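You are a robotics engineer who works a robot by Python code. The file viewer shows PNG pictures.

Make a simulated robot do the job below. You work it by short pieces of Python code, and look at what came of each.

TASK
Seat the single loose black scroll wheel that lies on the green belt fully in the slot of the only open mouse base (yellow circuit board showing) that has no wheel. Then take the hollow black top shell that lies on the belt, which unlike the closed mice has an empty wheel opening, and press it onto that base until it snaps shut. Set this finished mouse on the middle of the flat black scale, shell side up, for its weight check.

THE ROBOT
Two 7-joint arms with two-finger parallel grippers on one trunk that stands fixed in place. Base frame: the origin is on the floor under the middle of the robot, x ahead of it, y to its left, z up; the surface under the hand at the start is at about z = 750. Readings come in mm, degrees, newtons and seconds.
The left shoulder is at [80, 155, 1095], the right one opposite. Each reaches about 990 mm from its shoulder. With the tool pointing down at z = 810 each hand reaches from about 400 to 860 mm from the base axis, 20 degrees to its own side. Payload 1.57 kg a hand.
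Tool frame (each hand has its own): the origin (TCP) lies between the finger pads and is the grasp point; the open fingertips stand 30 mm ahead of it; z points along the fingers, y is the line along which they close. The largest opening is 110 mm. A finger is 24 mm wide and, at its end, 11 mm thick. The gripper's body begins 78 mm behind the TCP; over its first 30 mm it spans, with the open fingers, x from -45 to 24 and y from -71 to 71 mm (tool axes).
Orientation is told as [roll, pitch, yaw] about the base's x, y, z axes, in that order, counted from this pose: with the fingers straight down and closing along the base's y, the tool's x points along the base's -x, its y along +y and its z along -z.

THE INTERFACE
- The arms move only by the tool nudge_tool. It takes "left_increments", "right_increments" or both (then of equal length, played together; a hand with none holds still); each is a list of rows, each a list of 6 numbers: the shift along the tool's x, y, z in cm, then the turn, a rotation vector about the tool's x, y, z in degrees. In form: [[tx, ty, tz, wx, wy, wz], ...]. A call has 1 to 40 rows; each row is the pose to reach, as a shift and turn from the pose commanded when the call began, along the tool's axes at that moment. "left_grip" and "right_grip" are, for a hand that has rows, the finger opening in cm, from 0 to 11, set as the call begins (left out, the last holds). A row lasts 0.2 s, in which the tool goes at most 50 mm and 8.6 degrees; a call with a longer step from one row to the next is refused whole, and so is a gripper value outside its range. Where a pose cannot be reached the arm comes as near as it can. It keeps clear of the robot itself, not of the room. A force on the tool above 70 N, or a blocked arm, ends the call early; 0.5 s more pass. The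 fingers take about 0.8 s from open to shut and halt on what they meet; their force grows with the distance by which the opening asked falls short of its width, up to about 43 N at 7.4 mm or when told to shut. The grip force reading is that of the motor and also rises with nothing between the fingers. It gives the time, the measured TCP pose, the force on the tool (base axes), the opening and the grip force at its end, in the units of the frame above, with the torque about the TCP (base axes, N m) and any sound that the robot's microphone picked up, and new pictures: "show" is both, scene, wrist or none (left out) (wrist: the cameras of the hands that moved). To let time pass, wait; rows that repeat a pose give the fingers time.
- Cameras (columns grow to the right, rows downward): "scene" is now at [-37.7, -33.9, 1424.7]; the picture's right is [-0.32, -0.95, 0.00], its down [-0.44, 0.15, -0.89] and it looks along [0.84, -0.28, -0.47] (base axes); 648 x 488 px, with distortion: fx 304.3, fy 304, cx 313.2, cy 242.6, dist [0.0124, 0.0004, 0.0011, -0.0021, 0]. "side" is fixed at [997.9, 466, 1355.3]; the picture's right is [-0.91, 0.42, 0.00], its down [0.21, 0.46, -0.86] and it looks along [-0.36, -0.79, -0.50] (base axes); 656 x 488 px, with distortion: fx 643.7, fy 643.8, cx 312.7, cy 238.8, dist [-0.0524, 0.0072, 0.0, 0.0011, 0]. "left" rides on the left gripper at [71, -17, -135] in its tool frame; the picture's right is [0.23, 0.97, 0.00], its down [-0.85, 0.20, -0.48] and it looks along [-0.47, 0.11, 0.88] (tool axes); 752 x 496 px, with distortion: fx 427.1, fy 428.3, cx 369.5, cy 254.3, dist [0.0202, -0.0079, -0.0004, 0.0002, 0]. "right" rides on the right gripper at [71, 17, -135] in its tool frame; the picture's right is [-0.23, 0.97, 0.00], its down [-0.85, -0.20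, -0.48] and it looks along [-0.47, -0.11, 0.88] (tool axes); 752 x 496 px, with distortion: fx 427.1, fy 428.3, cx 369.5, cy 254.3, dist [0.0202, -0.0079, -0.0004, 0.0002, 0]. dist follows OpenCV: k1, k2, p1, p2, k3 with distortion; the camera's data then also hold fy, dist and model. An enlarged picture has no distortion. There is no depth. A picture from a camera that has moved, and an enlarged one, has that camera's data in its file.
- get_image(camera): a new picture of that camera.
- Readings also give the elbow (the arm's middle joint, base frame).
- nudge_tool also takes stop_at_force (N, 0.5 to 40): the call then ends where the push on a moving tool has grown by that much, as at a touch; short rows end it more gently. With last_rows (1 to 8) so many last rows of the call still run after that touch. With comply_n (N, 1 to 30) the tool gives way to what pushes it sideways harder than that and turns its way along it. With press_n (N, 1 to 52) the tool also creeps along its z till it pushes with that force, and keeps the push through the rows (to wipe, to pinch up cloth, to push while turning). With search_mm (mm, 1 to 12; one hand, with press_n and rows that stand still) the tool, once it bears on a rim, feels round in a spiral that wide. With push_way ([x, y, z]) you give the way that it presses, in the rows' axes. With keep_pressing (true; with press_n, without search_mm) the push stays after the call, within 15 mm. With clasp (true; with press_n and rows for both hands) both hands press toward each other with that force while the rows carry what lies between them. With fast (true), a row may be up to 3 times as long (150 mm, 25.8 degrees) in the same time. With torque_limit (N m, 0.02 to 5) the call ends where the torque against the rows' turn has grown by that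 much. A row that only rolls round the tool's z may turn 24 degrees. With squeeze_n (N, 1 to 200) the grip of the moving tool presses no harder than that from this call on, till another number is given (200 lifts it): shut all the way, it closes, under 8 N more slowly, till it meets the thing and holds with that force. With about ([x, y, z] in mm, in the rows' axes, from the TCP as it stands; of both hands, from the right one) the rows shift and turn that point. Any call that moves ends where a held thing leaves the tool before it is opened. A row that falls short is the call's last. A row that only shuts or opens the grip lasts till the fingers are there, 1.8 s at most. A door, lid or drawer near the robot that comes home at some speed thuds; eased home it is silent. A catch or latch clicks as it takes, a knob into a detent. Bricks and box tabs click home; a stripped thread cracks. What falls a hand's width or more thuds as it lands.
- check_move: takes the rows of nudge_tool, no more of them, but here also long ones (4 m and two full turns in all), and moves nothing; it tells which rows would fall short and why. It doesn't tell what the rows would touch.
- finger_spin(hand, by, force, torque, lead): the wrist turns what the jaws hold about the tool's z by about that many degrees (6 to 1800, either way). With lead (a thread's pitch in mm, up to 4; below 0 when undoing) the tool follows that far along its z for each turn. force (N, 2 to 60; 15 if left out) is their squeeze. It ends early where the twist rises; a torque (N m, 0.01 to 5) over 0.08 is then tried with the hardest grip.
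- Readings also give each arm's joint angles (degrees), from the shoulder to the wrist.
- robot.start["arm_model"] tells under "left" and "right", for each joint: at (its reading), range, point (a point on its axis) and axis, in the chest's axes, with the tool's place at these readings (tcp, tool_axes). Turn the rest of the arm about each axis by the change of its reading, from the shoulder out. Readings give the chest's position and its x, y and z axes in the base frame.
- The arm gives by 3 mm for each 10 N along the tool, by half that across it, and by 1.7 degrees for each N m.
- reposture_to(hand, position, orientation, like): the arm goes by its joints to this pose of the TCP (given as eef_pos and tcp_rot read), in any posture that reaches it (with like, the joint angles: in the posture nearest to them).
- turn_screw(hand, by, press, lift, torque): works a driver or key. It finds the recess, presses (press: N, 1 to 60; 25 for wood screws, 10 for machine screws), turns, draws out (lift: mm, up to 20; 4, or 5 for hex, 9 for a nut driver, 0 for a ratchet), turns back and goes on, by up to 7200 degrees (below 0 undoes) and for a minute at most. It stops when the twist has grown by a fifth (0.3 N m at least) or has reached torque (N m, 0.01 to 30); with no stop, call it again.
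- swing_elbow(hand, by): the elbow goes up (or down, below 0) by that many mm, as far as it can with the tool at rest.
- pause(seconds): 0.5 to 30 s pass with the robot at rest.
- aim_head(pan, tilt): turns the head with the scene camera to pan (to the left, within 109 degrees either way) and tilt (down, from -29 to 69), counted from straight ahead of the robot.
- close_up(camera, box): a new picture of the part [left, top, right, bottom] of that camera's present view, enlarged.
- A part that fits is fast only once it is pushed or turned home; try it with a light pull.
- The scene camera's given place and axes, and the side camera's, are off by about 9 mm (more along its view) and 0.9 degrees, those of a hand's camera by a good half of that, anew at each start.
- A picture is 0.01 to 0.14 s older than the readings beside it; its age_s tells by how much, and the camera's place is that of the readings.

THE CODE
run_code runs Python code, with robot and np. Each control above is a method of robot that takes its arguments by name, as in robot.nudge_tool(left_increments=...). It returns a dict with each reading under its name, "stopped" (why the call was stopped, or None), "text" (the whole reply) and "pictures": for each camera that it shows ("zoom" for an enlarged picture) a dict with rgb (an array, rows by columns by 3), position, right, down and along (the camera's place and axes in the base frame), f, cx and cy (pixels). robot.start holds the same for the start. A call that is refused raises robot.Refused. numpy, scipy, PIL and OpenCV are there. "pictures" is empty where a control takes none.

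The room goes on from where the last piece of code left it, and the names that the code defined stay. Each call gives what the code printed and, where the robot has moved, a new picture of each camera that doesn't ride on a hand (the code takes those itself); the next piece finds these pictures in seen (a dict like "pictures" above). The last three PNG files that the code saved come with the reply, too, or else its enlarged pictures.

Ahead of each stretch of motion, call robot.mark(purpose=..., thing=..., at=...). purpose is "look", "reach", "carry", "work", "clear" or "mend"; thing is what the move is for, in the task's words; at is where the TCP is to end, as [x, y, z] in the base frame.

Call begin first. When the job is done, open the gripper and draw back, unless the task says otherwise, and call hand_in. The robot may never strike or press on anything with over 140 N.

Request:
begin()

```text
The code runs in /workdir/runs/start0.
time: 0.0
left_eef_pos: [604.7, 8.2, 1055.6]
left_tcp_rot: [0.0, 0.1, 0.0]
left_ft_force: [-0.3, -0.3, -0.2]
left_torque: [-0.02, 0.01, 0.02]
left_finger_gap: 109.9
left_grasp_force: 0.0
left_joint angles: [-18.5, 30.1, 0.3, 89.8, -9.9, 63.4, 23.4]
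left_elbow: [298.6, 133.4, 1424.5]
right_eef_pos: [590.1, -399.1, 972.2]
right_tcp_rot: [0.1, 0.1, 0.1]
right_ft_force: [0.3, 0.7, -0.6]
right_torque: [-0.04, -0.02, -0.01]
right_finger_gap: 110.2
right_grasp_force: 0.0
right_joint angles: [21.3, 31.7, -3.3, 90.8, -8.1, 53.9, -19.5]
right_elbow: [302.4, -292.1, 1391.0]
chest position: [85.0, -1.9, 1094.0]
chest axes: [[1.0, 0.0, -0.0035], [0.0, 1.0, 0.0009], [0.0035, -0.0009, 1.0]]
head pan, tilt: [-18.6, 27.5]
at 0 s; pictures: scene, side
```

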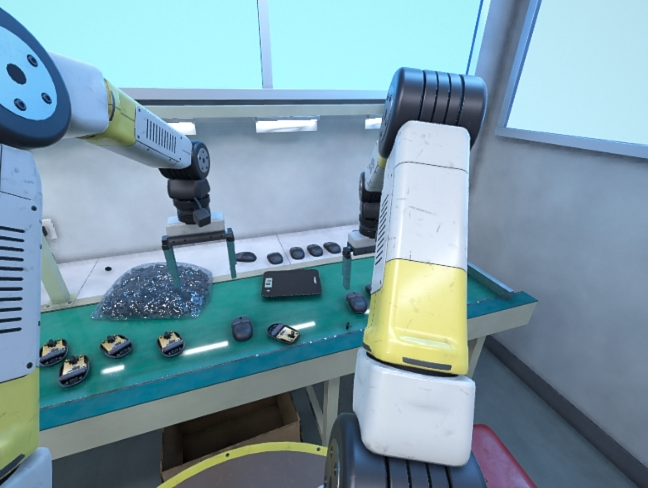

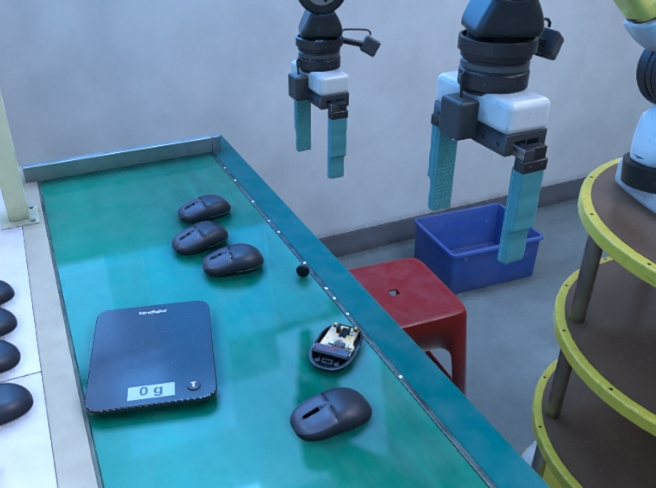

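```python
from PIL import Image
import cv2, json
print(robot.start.keys())
print(robot.start['arm_model'])
def save(p,name):
    Image.fromarray(np.asarray(p['rgb']).astype(np.uint8)).save(name)
P={}
for c in ['left','right']:
    r=robot.get_image(camera=c)
    print(r['text'])
    p=r['pictures'][c]; P[c+'0']=p
    print({k:v for k,v in p.items() if k!='rgb'})
    save(p,c+'0.png')
r=robot.close_up(camera='side',box=[270,240,400,460])
p=r['pictures']['zoom']; save(p,'z.png'); print({k:v for k,v in p.items() if k!='rgb'})
```

```text
dict_keys(['stopped', 'text', 'time', 'left_eef_pos', 'left_tcp_rot', 'left_ft_force', 'left_torque', 'left_finger_gap', 'left_grasp_force', 'left_joint angles', 'left_elbow', 'right_eef_pos', 'right_tcp_rot', 'right_ft_force', 'right_torque', 'right_finger_gap', 'right_grasp_force', 'right_joint angles', 'right_elbow', 'chest position', 'chest axes', 'head pan, tilt', 'pictures', 'arm_model'])
{'left': {'at': [-18.53, 30.06, 0.26, 89.76, -9.91, 63.36, 23.45], 'range': [[-129.0, 129.0], [-84.0, 118.0], [-147.0, 147.0], [2.0, 147.0], [-164.0, 164.0], [-115.0, 115.0], [-172.0, 172.0]], 'point': [[-3.3, 132.0, -147.8], [-3.8, 156.0, 0.3], [51.7, 153.8, 104.0], [212.9, 135.0, 328.7], [322.5, 94.7, 313.4], [517.1, 10.5, 208.6], [517.5, 10.4, 138.6]], 'axis': [[-0.0034, 0.1602, 0.9871], [0.3184, 0.9359, -0.1508], [-0.4719, 0.0185, -0.8814], [0.3221, 0.9343, -0.1528], [-0.8227, 0.3561, 0.4431], [0.3979, 0.9174, 0.0015], [-0.006, 0.001, 1.0]], 'slides': [False, False, False, False, False, False, False], 'tcp': [518.5, 10.2, -34.3], 'tool_axes': [[-1.0, 0.0, -0.006], [0.0, 1.0, -0.001], [0.006, -0.001, -1.0]]}, 'right': {'at': [21.26, 31.65, -3.35, 90.85, -8.11, 53.92, -19.49], 'range': [[-129.0, 129.0], [-84.0, 118.0], [-147.0, 147.0], [2.0, 147.0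], [-164.0, 164.0], [-115.0, 115.0], [-172.0, 172.0]], 'point': [[-3.3, -130.2, -147.6], [-3.8, -154.0, 0.5], [53.4, -192.0, 96.1], [216.7, -291.2, 297.0], [321.0, -333.9, 262.9], [502.1, -397.8, 124.8], [502.5, -397.8, 54.8]], 'axis': [[0.0034, 0.1584, -0.9874], [0.3621, 0.9202, 0.1489], [0.4862, -0.3228, 0.812], [0.4079, 0.9057, 0.1157], [0.7655, -0.2702, -0.584], [0.3336, 0.9427, 0.0012], [0.0061, -0.0009, -1.0]], 'slides': [False, False, False, False, False, False, False], 'tcp': [503.5, -398.0, -118.2], 'tool_axes': [[-1.0, 0.0001, -0.0061], [0.0001, 1.0, -0.0009], [0.0061, -0.0009, -1.0]]}}
taken
{'position': array([ 534.1,   -8.1, 1192.5]), 'right': array([-0.2263,  0.9741,  0.0016]), 'down': array([0.8559, 0.1981, 0.4778]), 'along': array([ 0.465 ,  0.1095, -0.8785]), 'f': 427.1, 'cx': 369.5, 'cy': 254.3, 'fy': 428.3, 'dist': array([ 0.0202, -0.0079, -0.0004,  0.0002,  0.    ]), 'model': 'radial', 'age_s': 0.041}
taken
{'position': array([ 519.6, -382.7, 1107. ]), 'right': array([ 2.274e-01,  9.738e-01, -6.000e-04]), 'down': array([ 0.8555, -0.1995,  0.4778]), 'along': array([ 0.4652, -0.1093, -0.8784]), 'f': 427.1, 'cx': 369.5, 'cy': 254.3, 'fy': 428.3, 'dist': array([ 0.0202, -0.0079, -0.0004,  0.0002,  0.    ]), 'model': 'radial', 'age_s': 0.036}
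{'position': array([ 997.9,  466. , 1355.3]), 'right': array([-0.9089,  0.417 ,  0.    ]), 'down': array([ 0.2096,  0.4568, -0.8646]), 'along': array([-0.3605, -0.7858, -0.5025]), 'f': 1420.5, 'cx': 278.5, 'cy': -2.8, 'age_s': 0.018}
at 0 s; pictures: left0.png, right0.png, z.png
```

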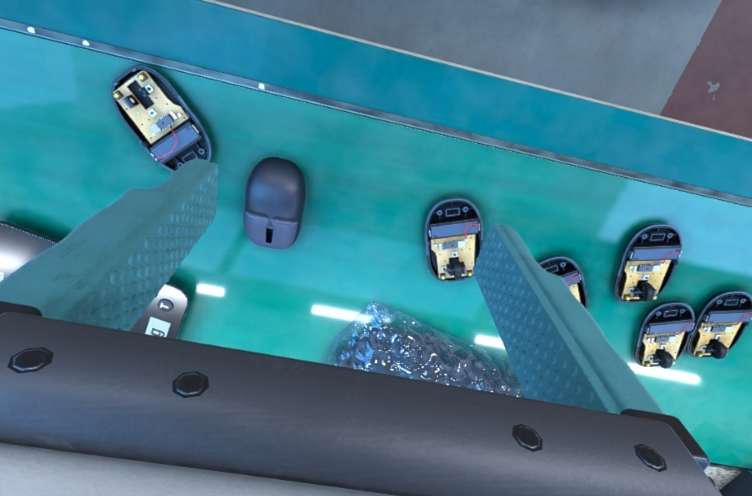

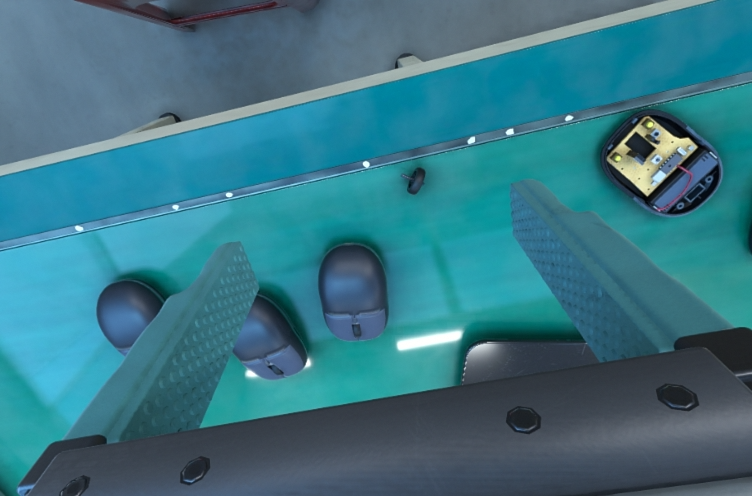

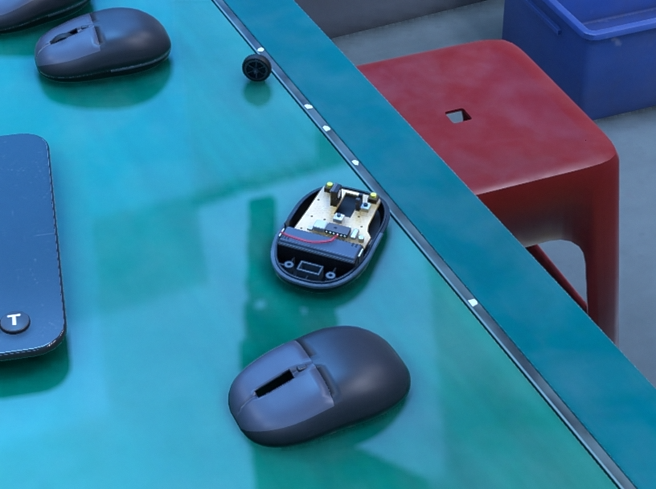

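```python
def zoom(cam,box,name):
    r=robot.close_up(camera=cam,box=box)
    p=r['pictures']['zoom']; save(p,name+'.png'); P[name]=p
    print(name,p['rgb'].shape,{k:v for k,v in p.items() if k!='rgb'})
    return p
zoom('right',[375,155,455,208],'rw')
zoom('right',[580,100,752,225],'rb')
zoom('left',[85,55,255,175],'lb')
```

```text
rw (497, 752, 3) {'position': array([ 519.6, -382.7, 1107. ]), 'right': array([ 2.274e-01,  9.738e-01, -6.000e-04]), 'down': array([ 0.8555, -0.1995,  0.4778]), 'along': array([ 0.4652, -0.1093, -0.8784]), 'f': 4018.6, 'cx': -51.4, 'cy': 930.7, 'age_s': 0.036}
rb (497, 752, 3) {'position': array([ 519.6, -382.7, 1107. ]), 'right': array([ 2.274e-01,  9.738e-01, -6.000e-04]), 'down': array([ 0.8555, -0.1995,  0.4778]), 'along': array([ 0.4652, -0.1093, -0.8784]), 'f': 1711.7, 'cx': -787.6, 'cy': 612.1, 'age_s': 0.036}
lb (497, 752, 3) {'position': array([ 534.1,   -8.1, 1192.5]), 'right': array([-0.2263,  0.9741,  0.0016]), 'down': array([0.8559, 0.1981, 0.4778]), 'along': array([ 0.465 ,  0.1095, -0.8785]), 'f': 1780.6, 'cx': 1202.1, 'cy': 823.8, 'age_s': 0.041}
at 0 s; pictures: rw.png, rb.png, lb.png
```

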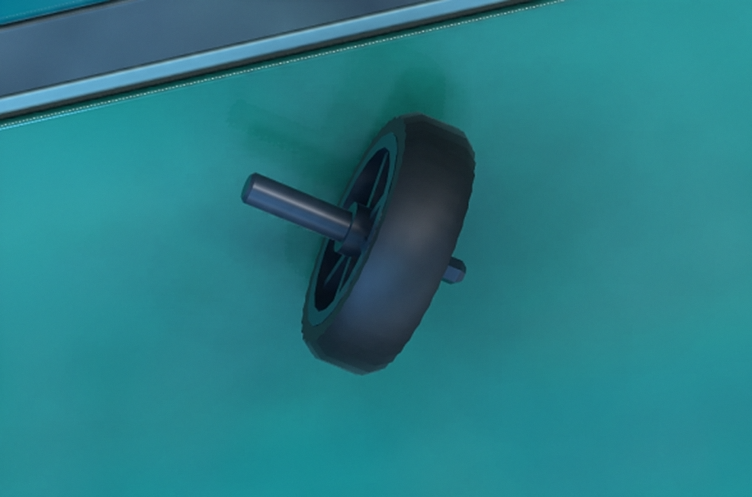

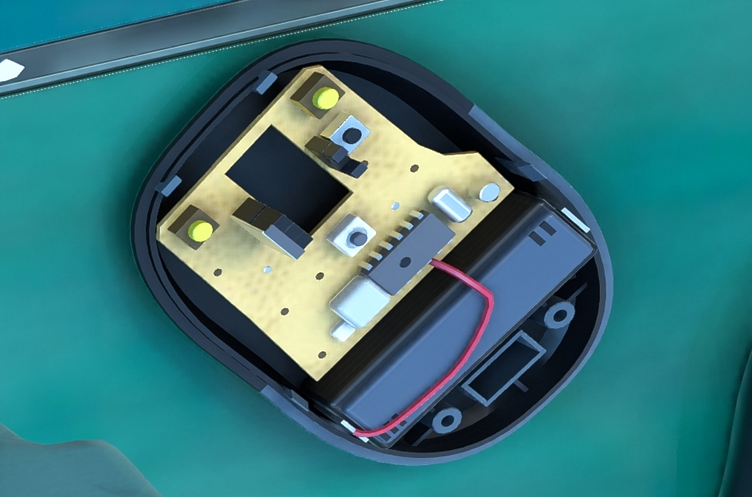

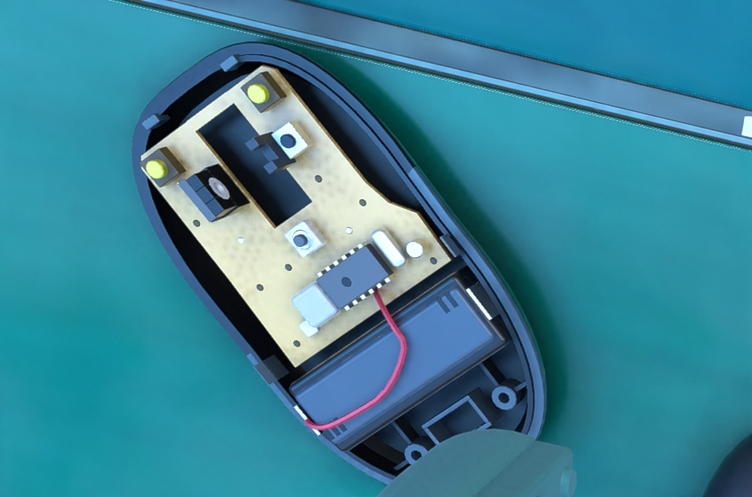

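```python
zoom('side',[290,310,382,378],'sb')
zoom('side',[273,248,333,293],'sw')
zoom('left',[395,195,520,285],'lref')
```

```text
sb (489, 656, 3) {'position': array([ 997.9,  466. , 1355.3]), 'right': array([-0.9089,  0.417 ,  0.    ]), 'down': array([ 0.2096,  0.4568, -0.8646]), 'along': array([-0.3605, -0.7858, -0.5025]), 'f': 4576.3, 'cx': 161.9, 'cy': -505.0, 'age_s': 0.018}
sw (489, 656, 3) {'position': array([ 997.9,  466. , 1355.3]), 'right': array([-0.9089,  0.417 ,  0.    ]), 'down': array([ 0.2096,  0.4568, -0.8646]), 'along': array([-0.3605, -0.7858, -0.5025]), 'f': 6996.3, 'cx': 433.5, 'cy': -100.5, 'age_s': 0.018}
lref (497, 752, 3) {'position': array([ 534.1,   -8.1, 1192.5]), 'right': array([-0.2263,  0.9741,  0.0016]), 'down': array([0.8559, 0.1981, 0.4778]), 'along': array([ 0.465 ,  0.1095, -0.8785]), 'f': 2367.1, 'cx': -110.6, 'cy': 327.4, 'age_s': 0.041}
at 0 s; pictures: sb.png, sw.png, lref.png
```

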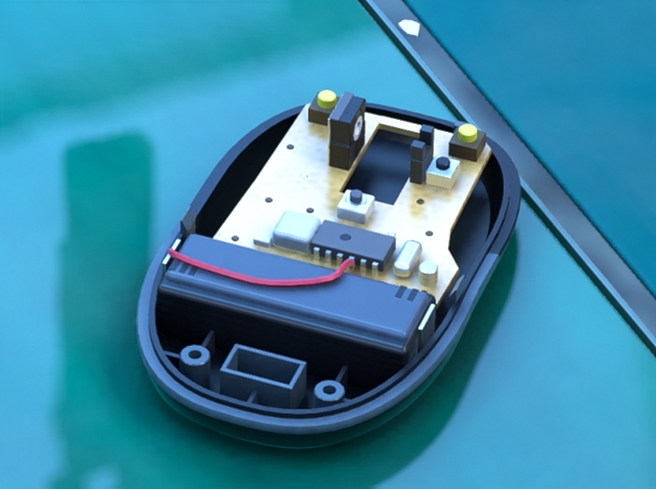

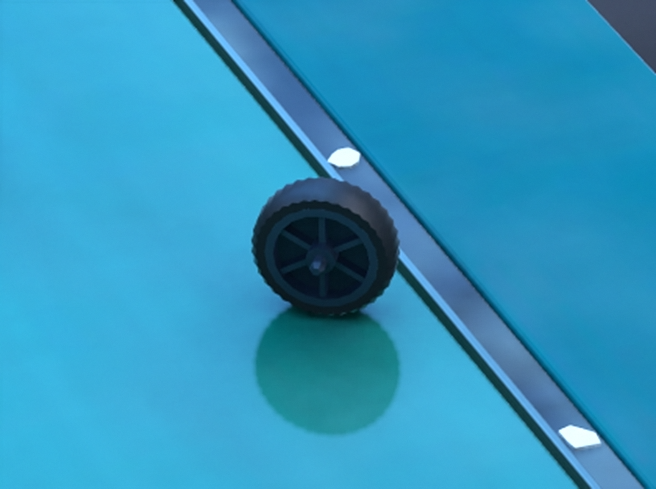

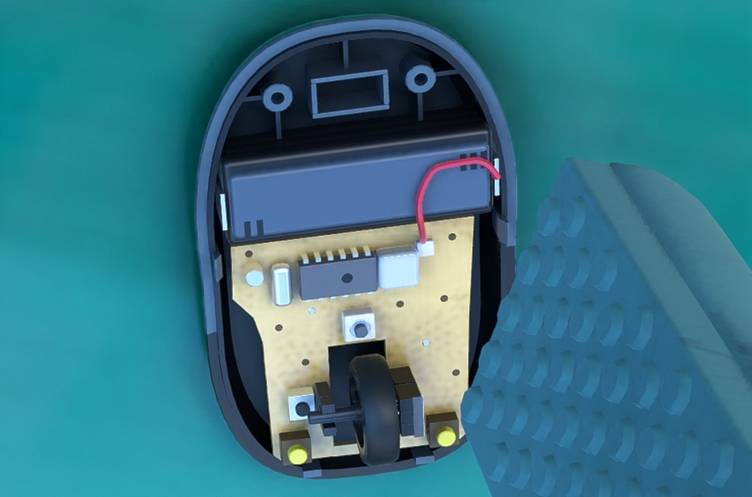

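```python
zoom('left',[432,248,482,283],'lref2')
zoom('left',[115,72,165,118],'lslot')
zoom('right',[610,118,675,172],'rslot')
```

```text
lref2 (497, 752, 3) {'position': array([ 534.1,   -8.1, 1192.5]), 'right': array([-0.2263,  0.9741,  0.0016]), 'down': array([0.8559, 0.1981, 0.4778]), 'along': array([ 0.465 ,  0.1095, -0.8785]), 'f': 6080.5, 'cx': -868.6, 'cy': 89.1, 'age_s': 0.041}
lslot (497, 752, 3) {'position': array([ 534.1,   -8.1, 1192.5]), 'right': array([-0.2263,  0.9741,  0.0016]), 'down': array([0.8559, 0.1981, 0.4778]), 'along': array([ 0.465 ,  0.1095, -0.8785]), 'f': 4658.1, 'cx': 2861.3, 'cy': 1967.8, 'age_s': 0.041}
rslot (497, 752, 3) {'position': array([ 519.6, -382.7, 1107. ]), 'right': array([ 2.274e-01,  9.738e-01, -6.000e-04]), 'down': array([ 0.8555, -0.1995,  0.4778]), 'along': array([ 0.4652, -0.1093, -0.8784]), 'f': 3958.4, 'cx': -2133.3, 'cy': 1249.8, 'age_s': 0.036}
at 0 s; pictures: lref2.png, lslot.png, rslot.png
```

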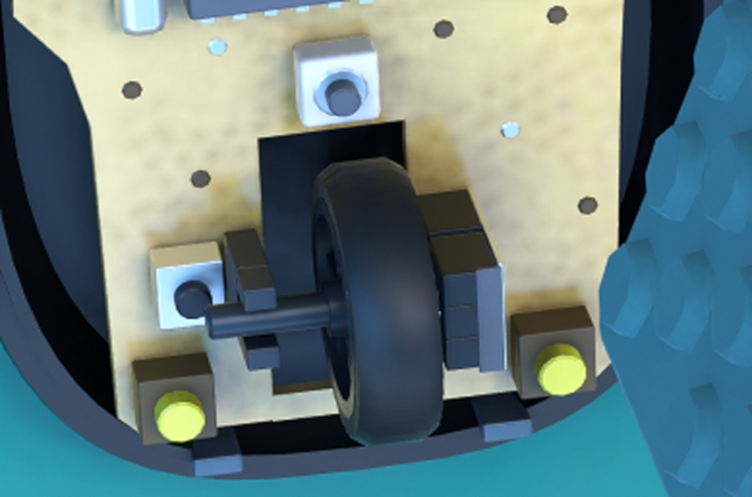

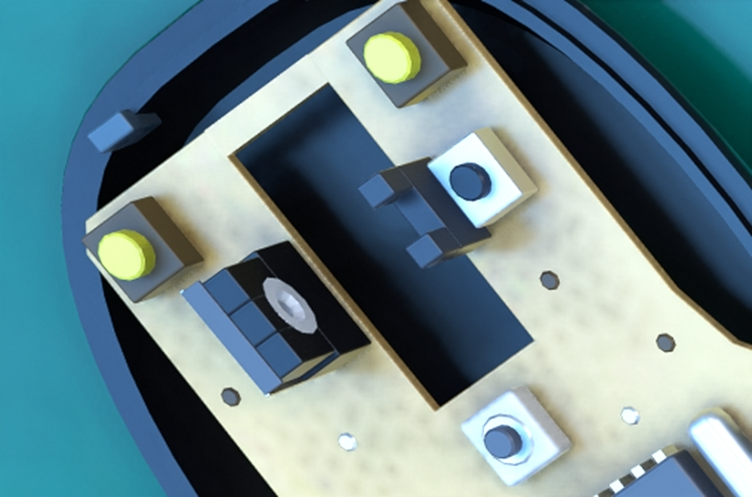

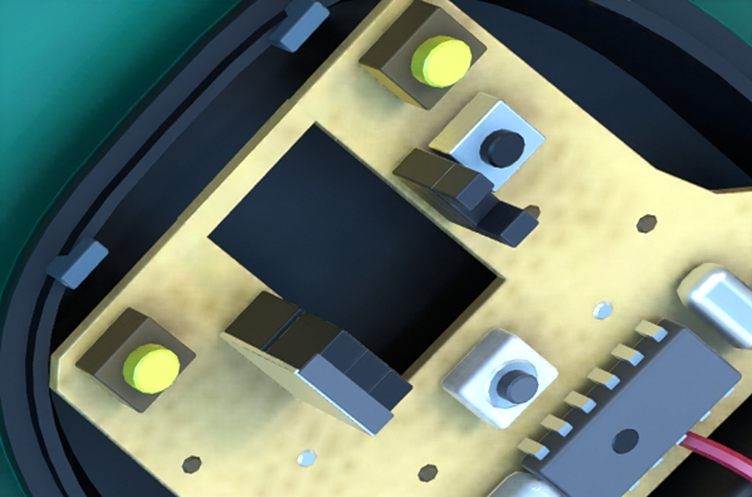

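```python
zoom('side',[325,316,365,346],'sslot')
zoom('scene',[258,312,310,352],'cb')
zoom('left',[520,215,752,375],'lothers')
```

```text
sslot (489, 656, 3) {'position': array([ 997.9,  466. , 1355.3]), 'right': array([-0.9089,  0.417 ,  0.    ]), 'down': array([ 0.2096,  0.4568, -0.8646]), 'along': array([-0.3605, -0.7858, -0.5025]), 'f': 9592.3, 'cx': -153.8, 'cy': -1131.4, 'age_s': 0.018}
cb (488, 648, 3) {'position': array([ -37.7,  -33.9, 1424.7]), 'right': array([-3.181e-01, -9.480e-01,  3.000e-04]), 'down': array([-0.441 ,  0.1478, -0.8853]), 'along': array([ 0.8392, -0.2818, -0.4651]), 'f': 3720.1, 'cx': 679.5, 'cy': -846.8, 'age_s': 0.03}
lothers (497, 752, 3) {'position': array([ 534.1,   -8.1, 1192.5]), 'right': array([-0.2263,  0.9741,  0.0016]), 'down': array([0.8559, 0.1981, 0.4778]), 'along': array([ 0.465 ,  0.1095, -0.8785]), 'f': 1335.0, 'cx': -448.8, 'cy': 122.0, 'age_s': 0.041}
at 0 s; pictures: sslot.png, cb.png, lothers.png
```

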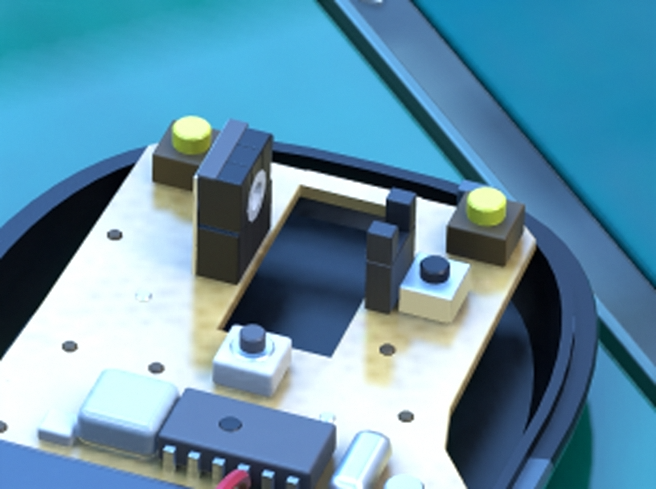

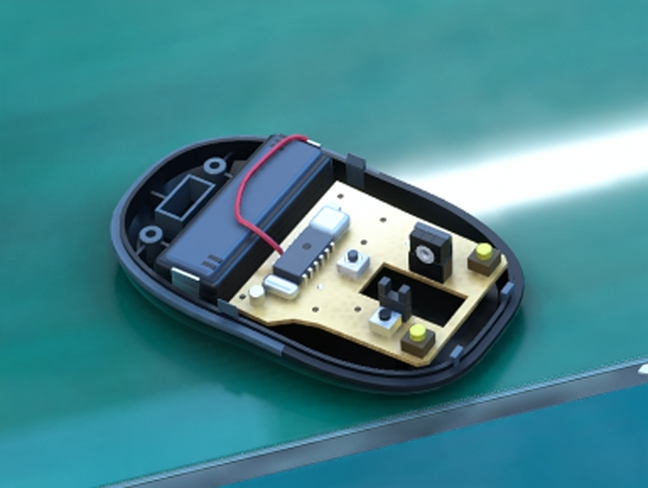

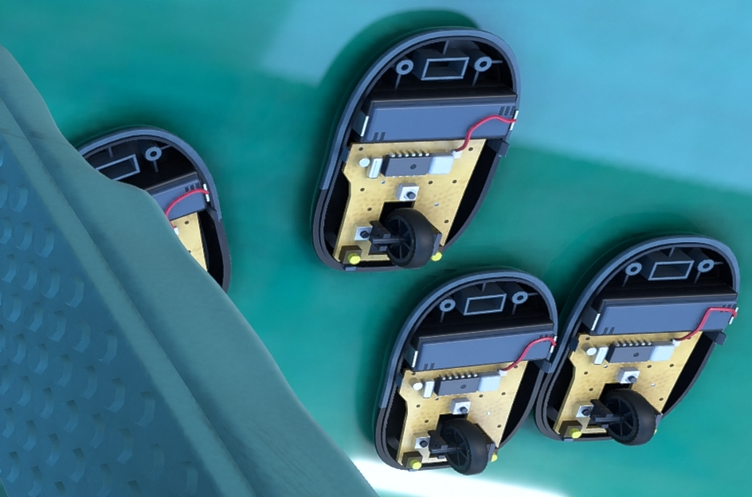

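```python
np.set_printoptions(precision=2,suppress=True,linewidth=160)
def ray(p,u,v):
    if 'dist' in p and p.get('dist') is not None:
        K=np.array([[p['f'],0,p['cx']],[0,p.get('fy',p['f']),p['cy']],[0,0,1]])
        x,y=cv2.undistortPoints(np.array([[[u,v]]],float),K,np.array(p['dist'],float))[0,0]
    else:
        x=(u-p['cx'])/p['f']; y=(v-p['cy'])/p['f']
    d=x*p['right']+y*p['down']+p['along']
    return np.array(p['position'],float),d/np.linalg.norm(d)
def tri(obs):
    A=np.zeros((3,3));b=np.zeros(3);R=[]
    for n,u,v in obs:
        o,d=ray(P[n],u,v);M=np.eye(3)-np.outer(d,d);A+=M;b+=M@o;R.append((o,M))
    X=np.linalg.solve(A,b)
    return X,[round(float(np.linalg.norm(M@(X-o))),2) for o,M in R]
def onz(n,u,v,z):
    o,d=ray(P[n],u,v);return o+d*(z-o[2])/d[2]
L={
'A':[('lslot',125,255),('rslot',153,370),('sslot',192,130),('cb',484,249)],
'B':[('lslot',391,57),('rslot',443,63),('sslot',487,201),('cb',418,330)],
'sFE':[('lslot',229,155),('rslot',207,236),('sslot',301,185),('cb',467,297)],
'sRF':[('lslot',534,341),('rslot',506,279),('sslot',331,356),('cb',360,293)],
'd1':[('lslot',231,397),('rslot',192,464),('sslot',114,234)],
'd2':[('lslot',666,342),('rslot',646,223),('sslot',406,416),('cb',316,309)],
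'bF':[('lslot',468,181),('rslot',505,149),('sslot',434,265),('cb',385,314)],
'bC':[('lslot',500,441),('rslot',519,387),('sslot',252,334),('cb',353,255)],
'postF':[('lb',504,397),('rb',560,315),('sb',329,390),('cb',150,234)],
'postE':[('lb',416,455),('rb',447,420),('sb',195,354),('cb',215,165)],
}
for k,o in L.items():
    print(k,*tri(o),'LR',*tri(o[:2]))
print('stub',tri([('rw',462,272),('sw',316,264)]))
```

```text
A [ 647.86 -215.26  762.46] [9.92, 13.38, 1.91, 17.58] LR [ 649.18 -218.24  781.15] [4.55, 4.55]
B [ 626.44 -192.64  762.26] [9.88, 13.36, 2.18, 17.23] LR [ 628.5  -196.27  780.68] [4.76, 4.76]
sFE [ 638.81 -208.51  757.11] [10.18, 13.46, 2.1, 17.74] LR [ 640.38 -211.81  776.21] [4.68, 4.68]
sRF [ 648.5  -183.32  757.18] [9.7, 13.61, 2.1, 17.62] LR [ 650.01 -187.1   775.81] [4.61, 4.61]
d1 [ 662.3  -209.67  767.29] [6.8, 6.44, 6.22] LR [ 660.36 -212.32  776.46] [4.51, 4.51]
d2 [ 646.15 -171.89  757.33] [9.67, 13.53, 2.14, 17.43] LR [ 647.68 -176.11  775.74] [4.73, 4.73]
bF [ 635.29 -186.72  761.45] [9.91, 13.48, 2.17, 17.56] LR [ 637.07 -190.53  780.06] [4.7, 4.7]
bC [ 656.68 -184.16  762.1 ] [9.73, 13.5, 2.03, 17.75] LR [ 657.85 -188.07  780.44] [4.61, 4.61]
postF [ 685.28 -138.76  756.59] [9.23, 13.65, 2.08, 17.63] LR [ 685.76 -143.96  774.38] [4.76, 4.76]
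postE [ 704.51 -159.36  756.88] [9.21, 13.6, 1.78, 17.8] LR [ 704.47 -163.92  774.72] [4.53, 4.53]
stub (array([ 641.55, -363.55,  767.35]), [4.15, 4.15])
at 0 s; pictures: none, as the robot has not moved
```

```python
zoom('right',[160,225,300,345],'rf1')
zoom('right',[480,165,620,285],'rf2')
zoom('side',[270,60,380,190],'srg')
```

```text
rf1 (497, 752, 3) {'position': array([ 519.6, -382.7, 1107. ]), 'right': array([ 0.23,  0.97, -0.  ]), 'down': array([ 0.86, -0.2 ,  0.48]), 'along': array([ 0.47, -0.11, -0.88]), 'f': 1775.7, 'cx': 954.0, 'cy': 121.4, 'age_s': 0.036}
rf2 (497, 752, 3) {'position': array([ 519.6, -382.7, 1107. ]), 'right': array([ 0.23,  0.97, -0.  ]), 'down': array([ 0.86, -0.2 ,  0.48]), 'along': array([ 0.47, -0.11, -0.88]), 'f': 1778.1, 'cx': -371.8, 'cy': 369.6, 'age_s': 0.036}
srg (489, 656, 3) {'position': array([ 997.9,  466. , 1355.3]), 'right': array([-0.91,  0.42,  0.  ]), 'down': array([ 0.21,  0.46, -0.86]), 'along': array([-0.36, -0.79, -0.5 ]), 'f': 2406.0, 'cx': 282.1, 'cy': 670.9, 'age_s': 0.018}
at 0 s; pictures: rf1.png, rf2.png, srg.png
```

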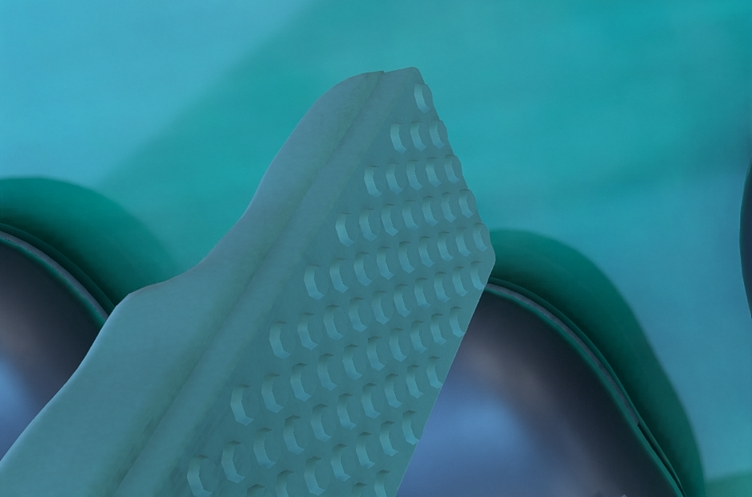

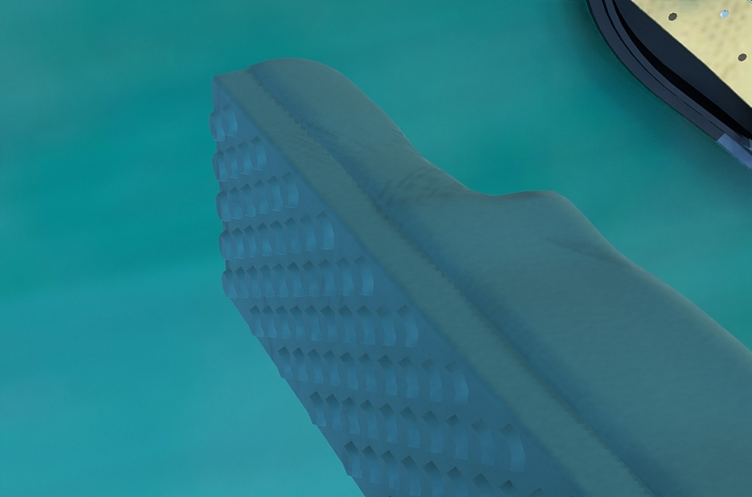

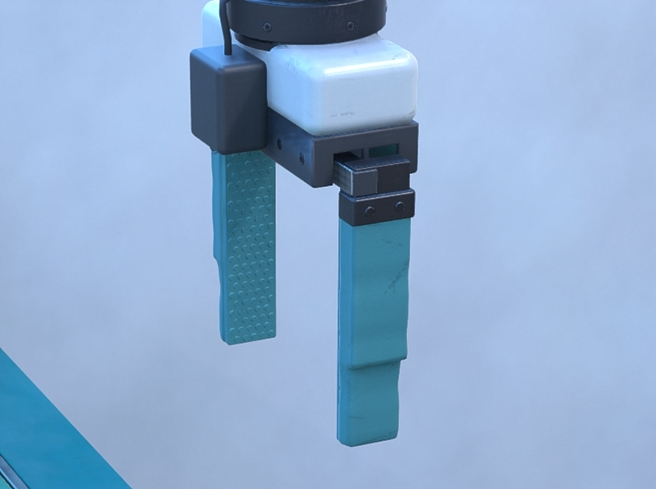

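```python
np.set_printoptions(precision=4,suppress=True,linewidth=160)
r=robot.get_image(camera='left'); print({k:v for k,v in r.items() if k!='pictures'}); print({k:v for k,v in r['pictures']['left'].items() if k!='rgb'})
for k in ['left_eef_pos','left_tcp_rot','right_eef_pos','right_tcp_rot']: print(k,repr(robot.start[k]))
for c,p in robot.start['pictures'].items():
    P[c+'0']=p; print(c,{k:v for k,v in p.items() if k!='rgb'})
def zoom(cam,box,name,sv=True):
    r=robot.close_up(camera=cam,box=[int(round(b)) for b in box])
    p=r['pictures']['zoom']; P[name]=p; p['cam']=cam
    if sv: save(p,name+'.png')
    return p
zoom('left',[195,148,355,256],'lsh')
zoom('side',[280,376,385,454],'ssh')
zoom('side',[65,290,235,420],'ssc')
```

```text
{'stopped': None, 'text': 'taken', 'taken': ''}
{'position': array([ 534.1,   -8.1, 1192.5]), 'right': array([-0.2263,  0.9741,  0.0016]), 'down': array([0.8559, 0.1981, 0.4778]), 'along': array([ 0.465 ,  0.1095, -0.8785]), 'f': 427.1, 'cx': 369.5, 'cy': 254.3, 'fy': 428.3, 'dist': array([ 0.0202, -0.0079, -0.0004,  0.0002,  0.    ]), 'model': 'radial', 'age_s': 0.041}
left_eef_pos [604.7, 8.2, 1055.6]
left_tcp_rot [0.0, 0.1, 0.0]
right_eef_pos [590.1, -399.1, 972.2]
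right_tcp_rot [0.1, 0.1, 0.1]
scene {'position': array([ -37.7,  -33.9, 1424.7]), 'right': array([-0.3181, -0.948 ,  0.0003]), 'down': array([-0.441 ,  0.1478, -0.8853]), 'along': array([ 0.8392, -0.2818, -0.4651]), 'f': 304.3, 'cx': 313.2, 'cy': 242.6, 'fy': 304.0, 'dist': array([ 0.0124,  0.0004,  0.0011, -0.0021,  0.    ]), 'model': 'radial', 'age_s': 0.03}
right {'position': array([ 519.6, -382.7, 1107. ]), 'right': array([ 0.2274,  0.9738, -0.0006]), 'down': array([ 0.8555, -0.1995,  0.4778]), 'along': array([ 0.4652, -0.1093, -0.8784]), 'f': 427.1, 'cx': 369.5, 'cy': 254.3, 'fy': 428.3, 'dist': array([ 0.0202, -0.0079, -0.0004,  0.0002,  0.    ]), 'model': 'radial', 'age_s': 0.036}
left {'position': array([ 534.1,   -8.1, 1192.5]), 'right': array([-0.2263,  0.9741,  0.0016]), 'down': array([0.8559, 0.1981, 0.4778]), 'along': array([ 0.465 ,  0.1095, -0.8785]), 'f': 427.1, 'cx': 369.5, 'cy': 254.3, 'fy': 428.3, 'dist': array([ 0.0202, -0.0079, -0.0004,  0.0002,  0.    ]), 'model': 'radial', 'age_s': 0.041}
side {'position': array([ 997.9,  466. , 1355.3]), 'right': array([-0.9089,  0.417 ,  0.    ]), 'down': array([ 0.2096,  0.4568, -0.8646]), 'along': array([-0.3605, -0.7858, -0.5025]), 'f': 643.7, 'cx': 312.7, 'cy': 238.8, 'fy': 643.8, 'dist': array([-0.0524,  0.0072,  0.    ,  0.0011,  0.    ]), 'model': 'radial', 'age_s': 0.018}
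at 0 s; pictures: lsh.png, ssh.png, ssc.png
```

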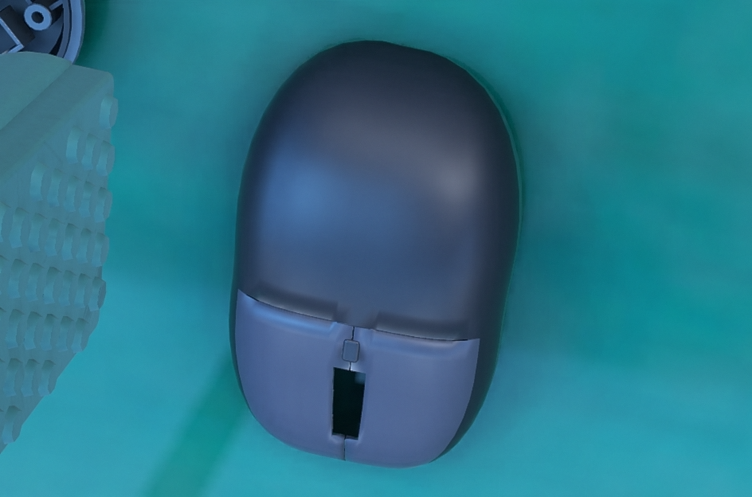

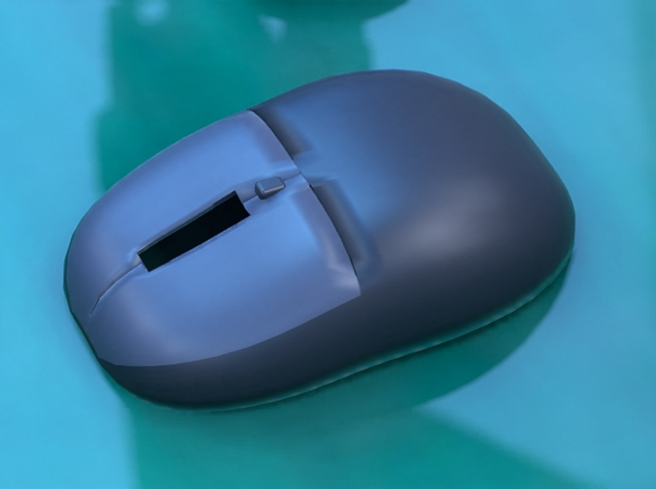

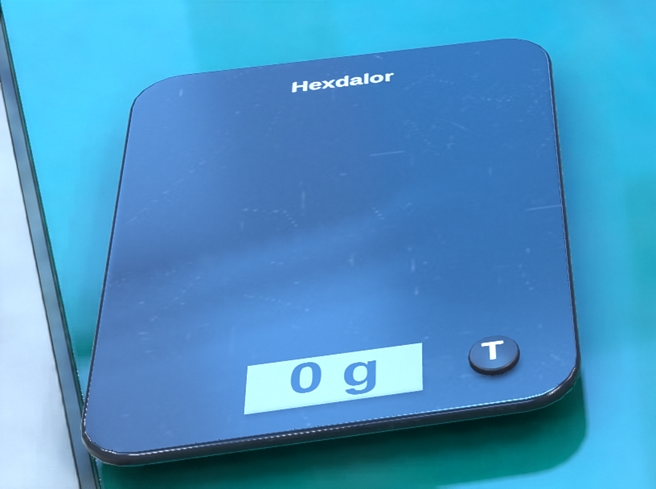

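```python
zoom('scene',[216,309,268,349],'csh')
zoom('scene',[252,254,332,314],'csc')
zoom('scene',[322,290,382,336],'cw')
```

```text
at 0 s; pictures: csh.png, csc.png, cw.png
```

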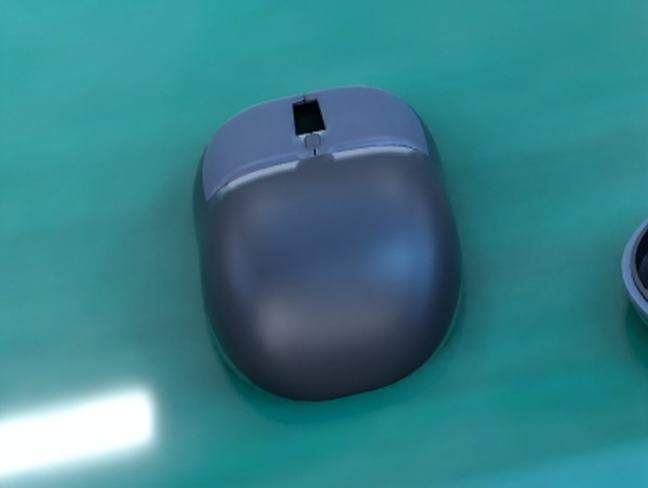

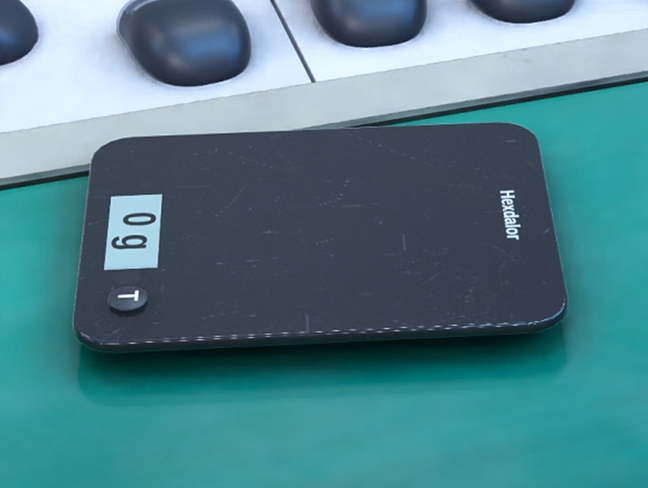

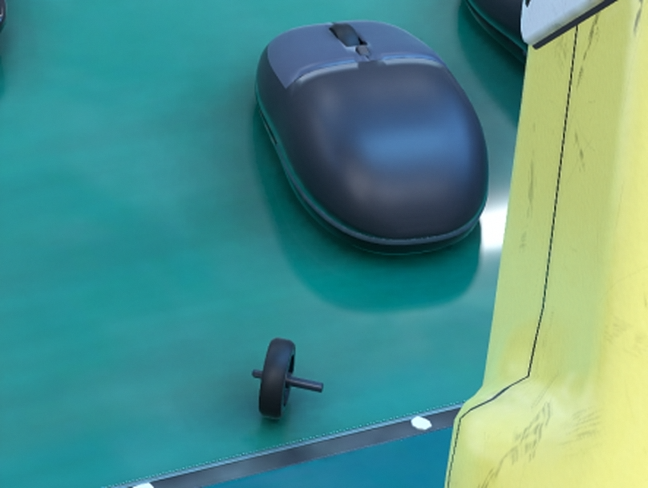

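```python
zoom('side',[410,165,550,270],'slg')
zoom('scene',[158,240,250,309],'clg')
zoom('scene',[320,252,380,297],'crg')
```

```text
at 0 s; pictures: slg.png, clg.png, crg.png
```

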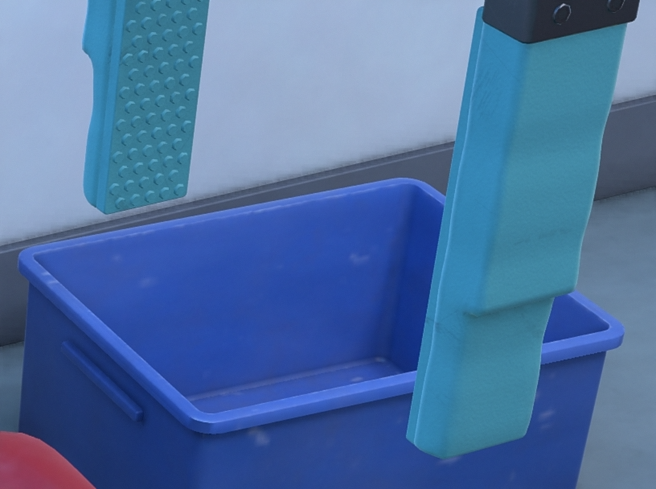

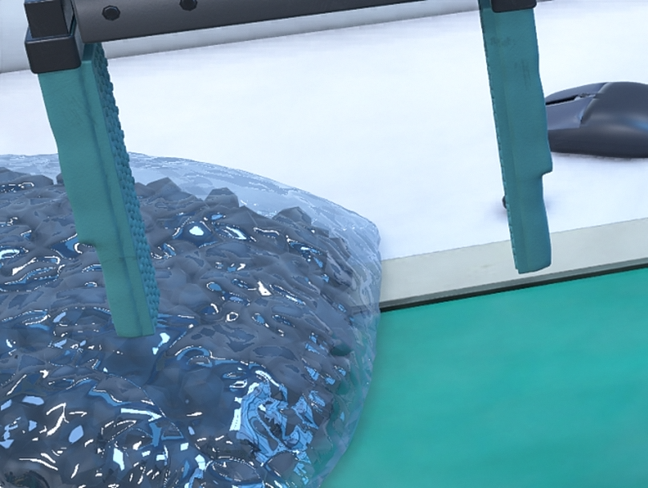

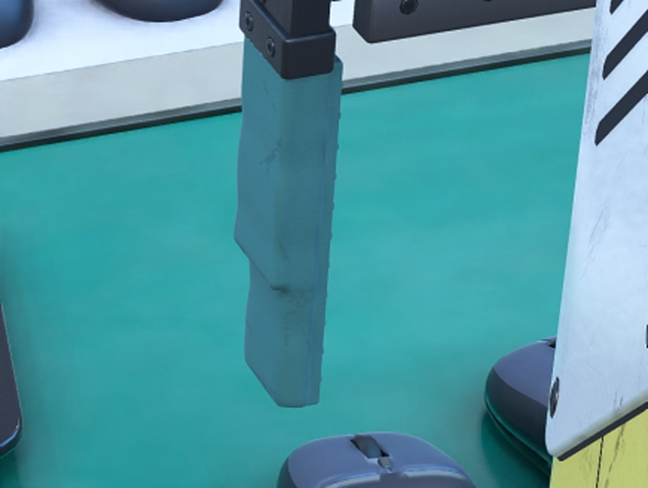

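```python
zoom('left',[120,145,260,265],'lf1')
zoom('left',[430,210,570,330],'lf2')
zoom('right',[275,238,435,346],'rm')
```

```text
at 0 s; pictures: lf1.png, lf2.png, rm.png
```

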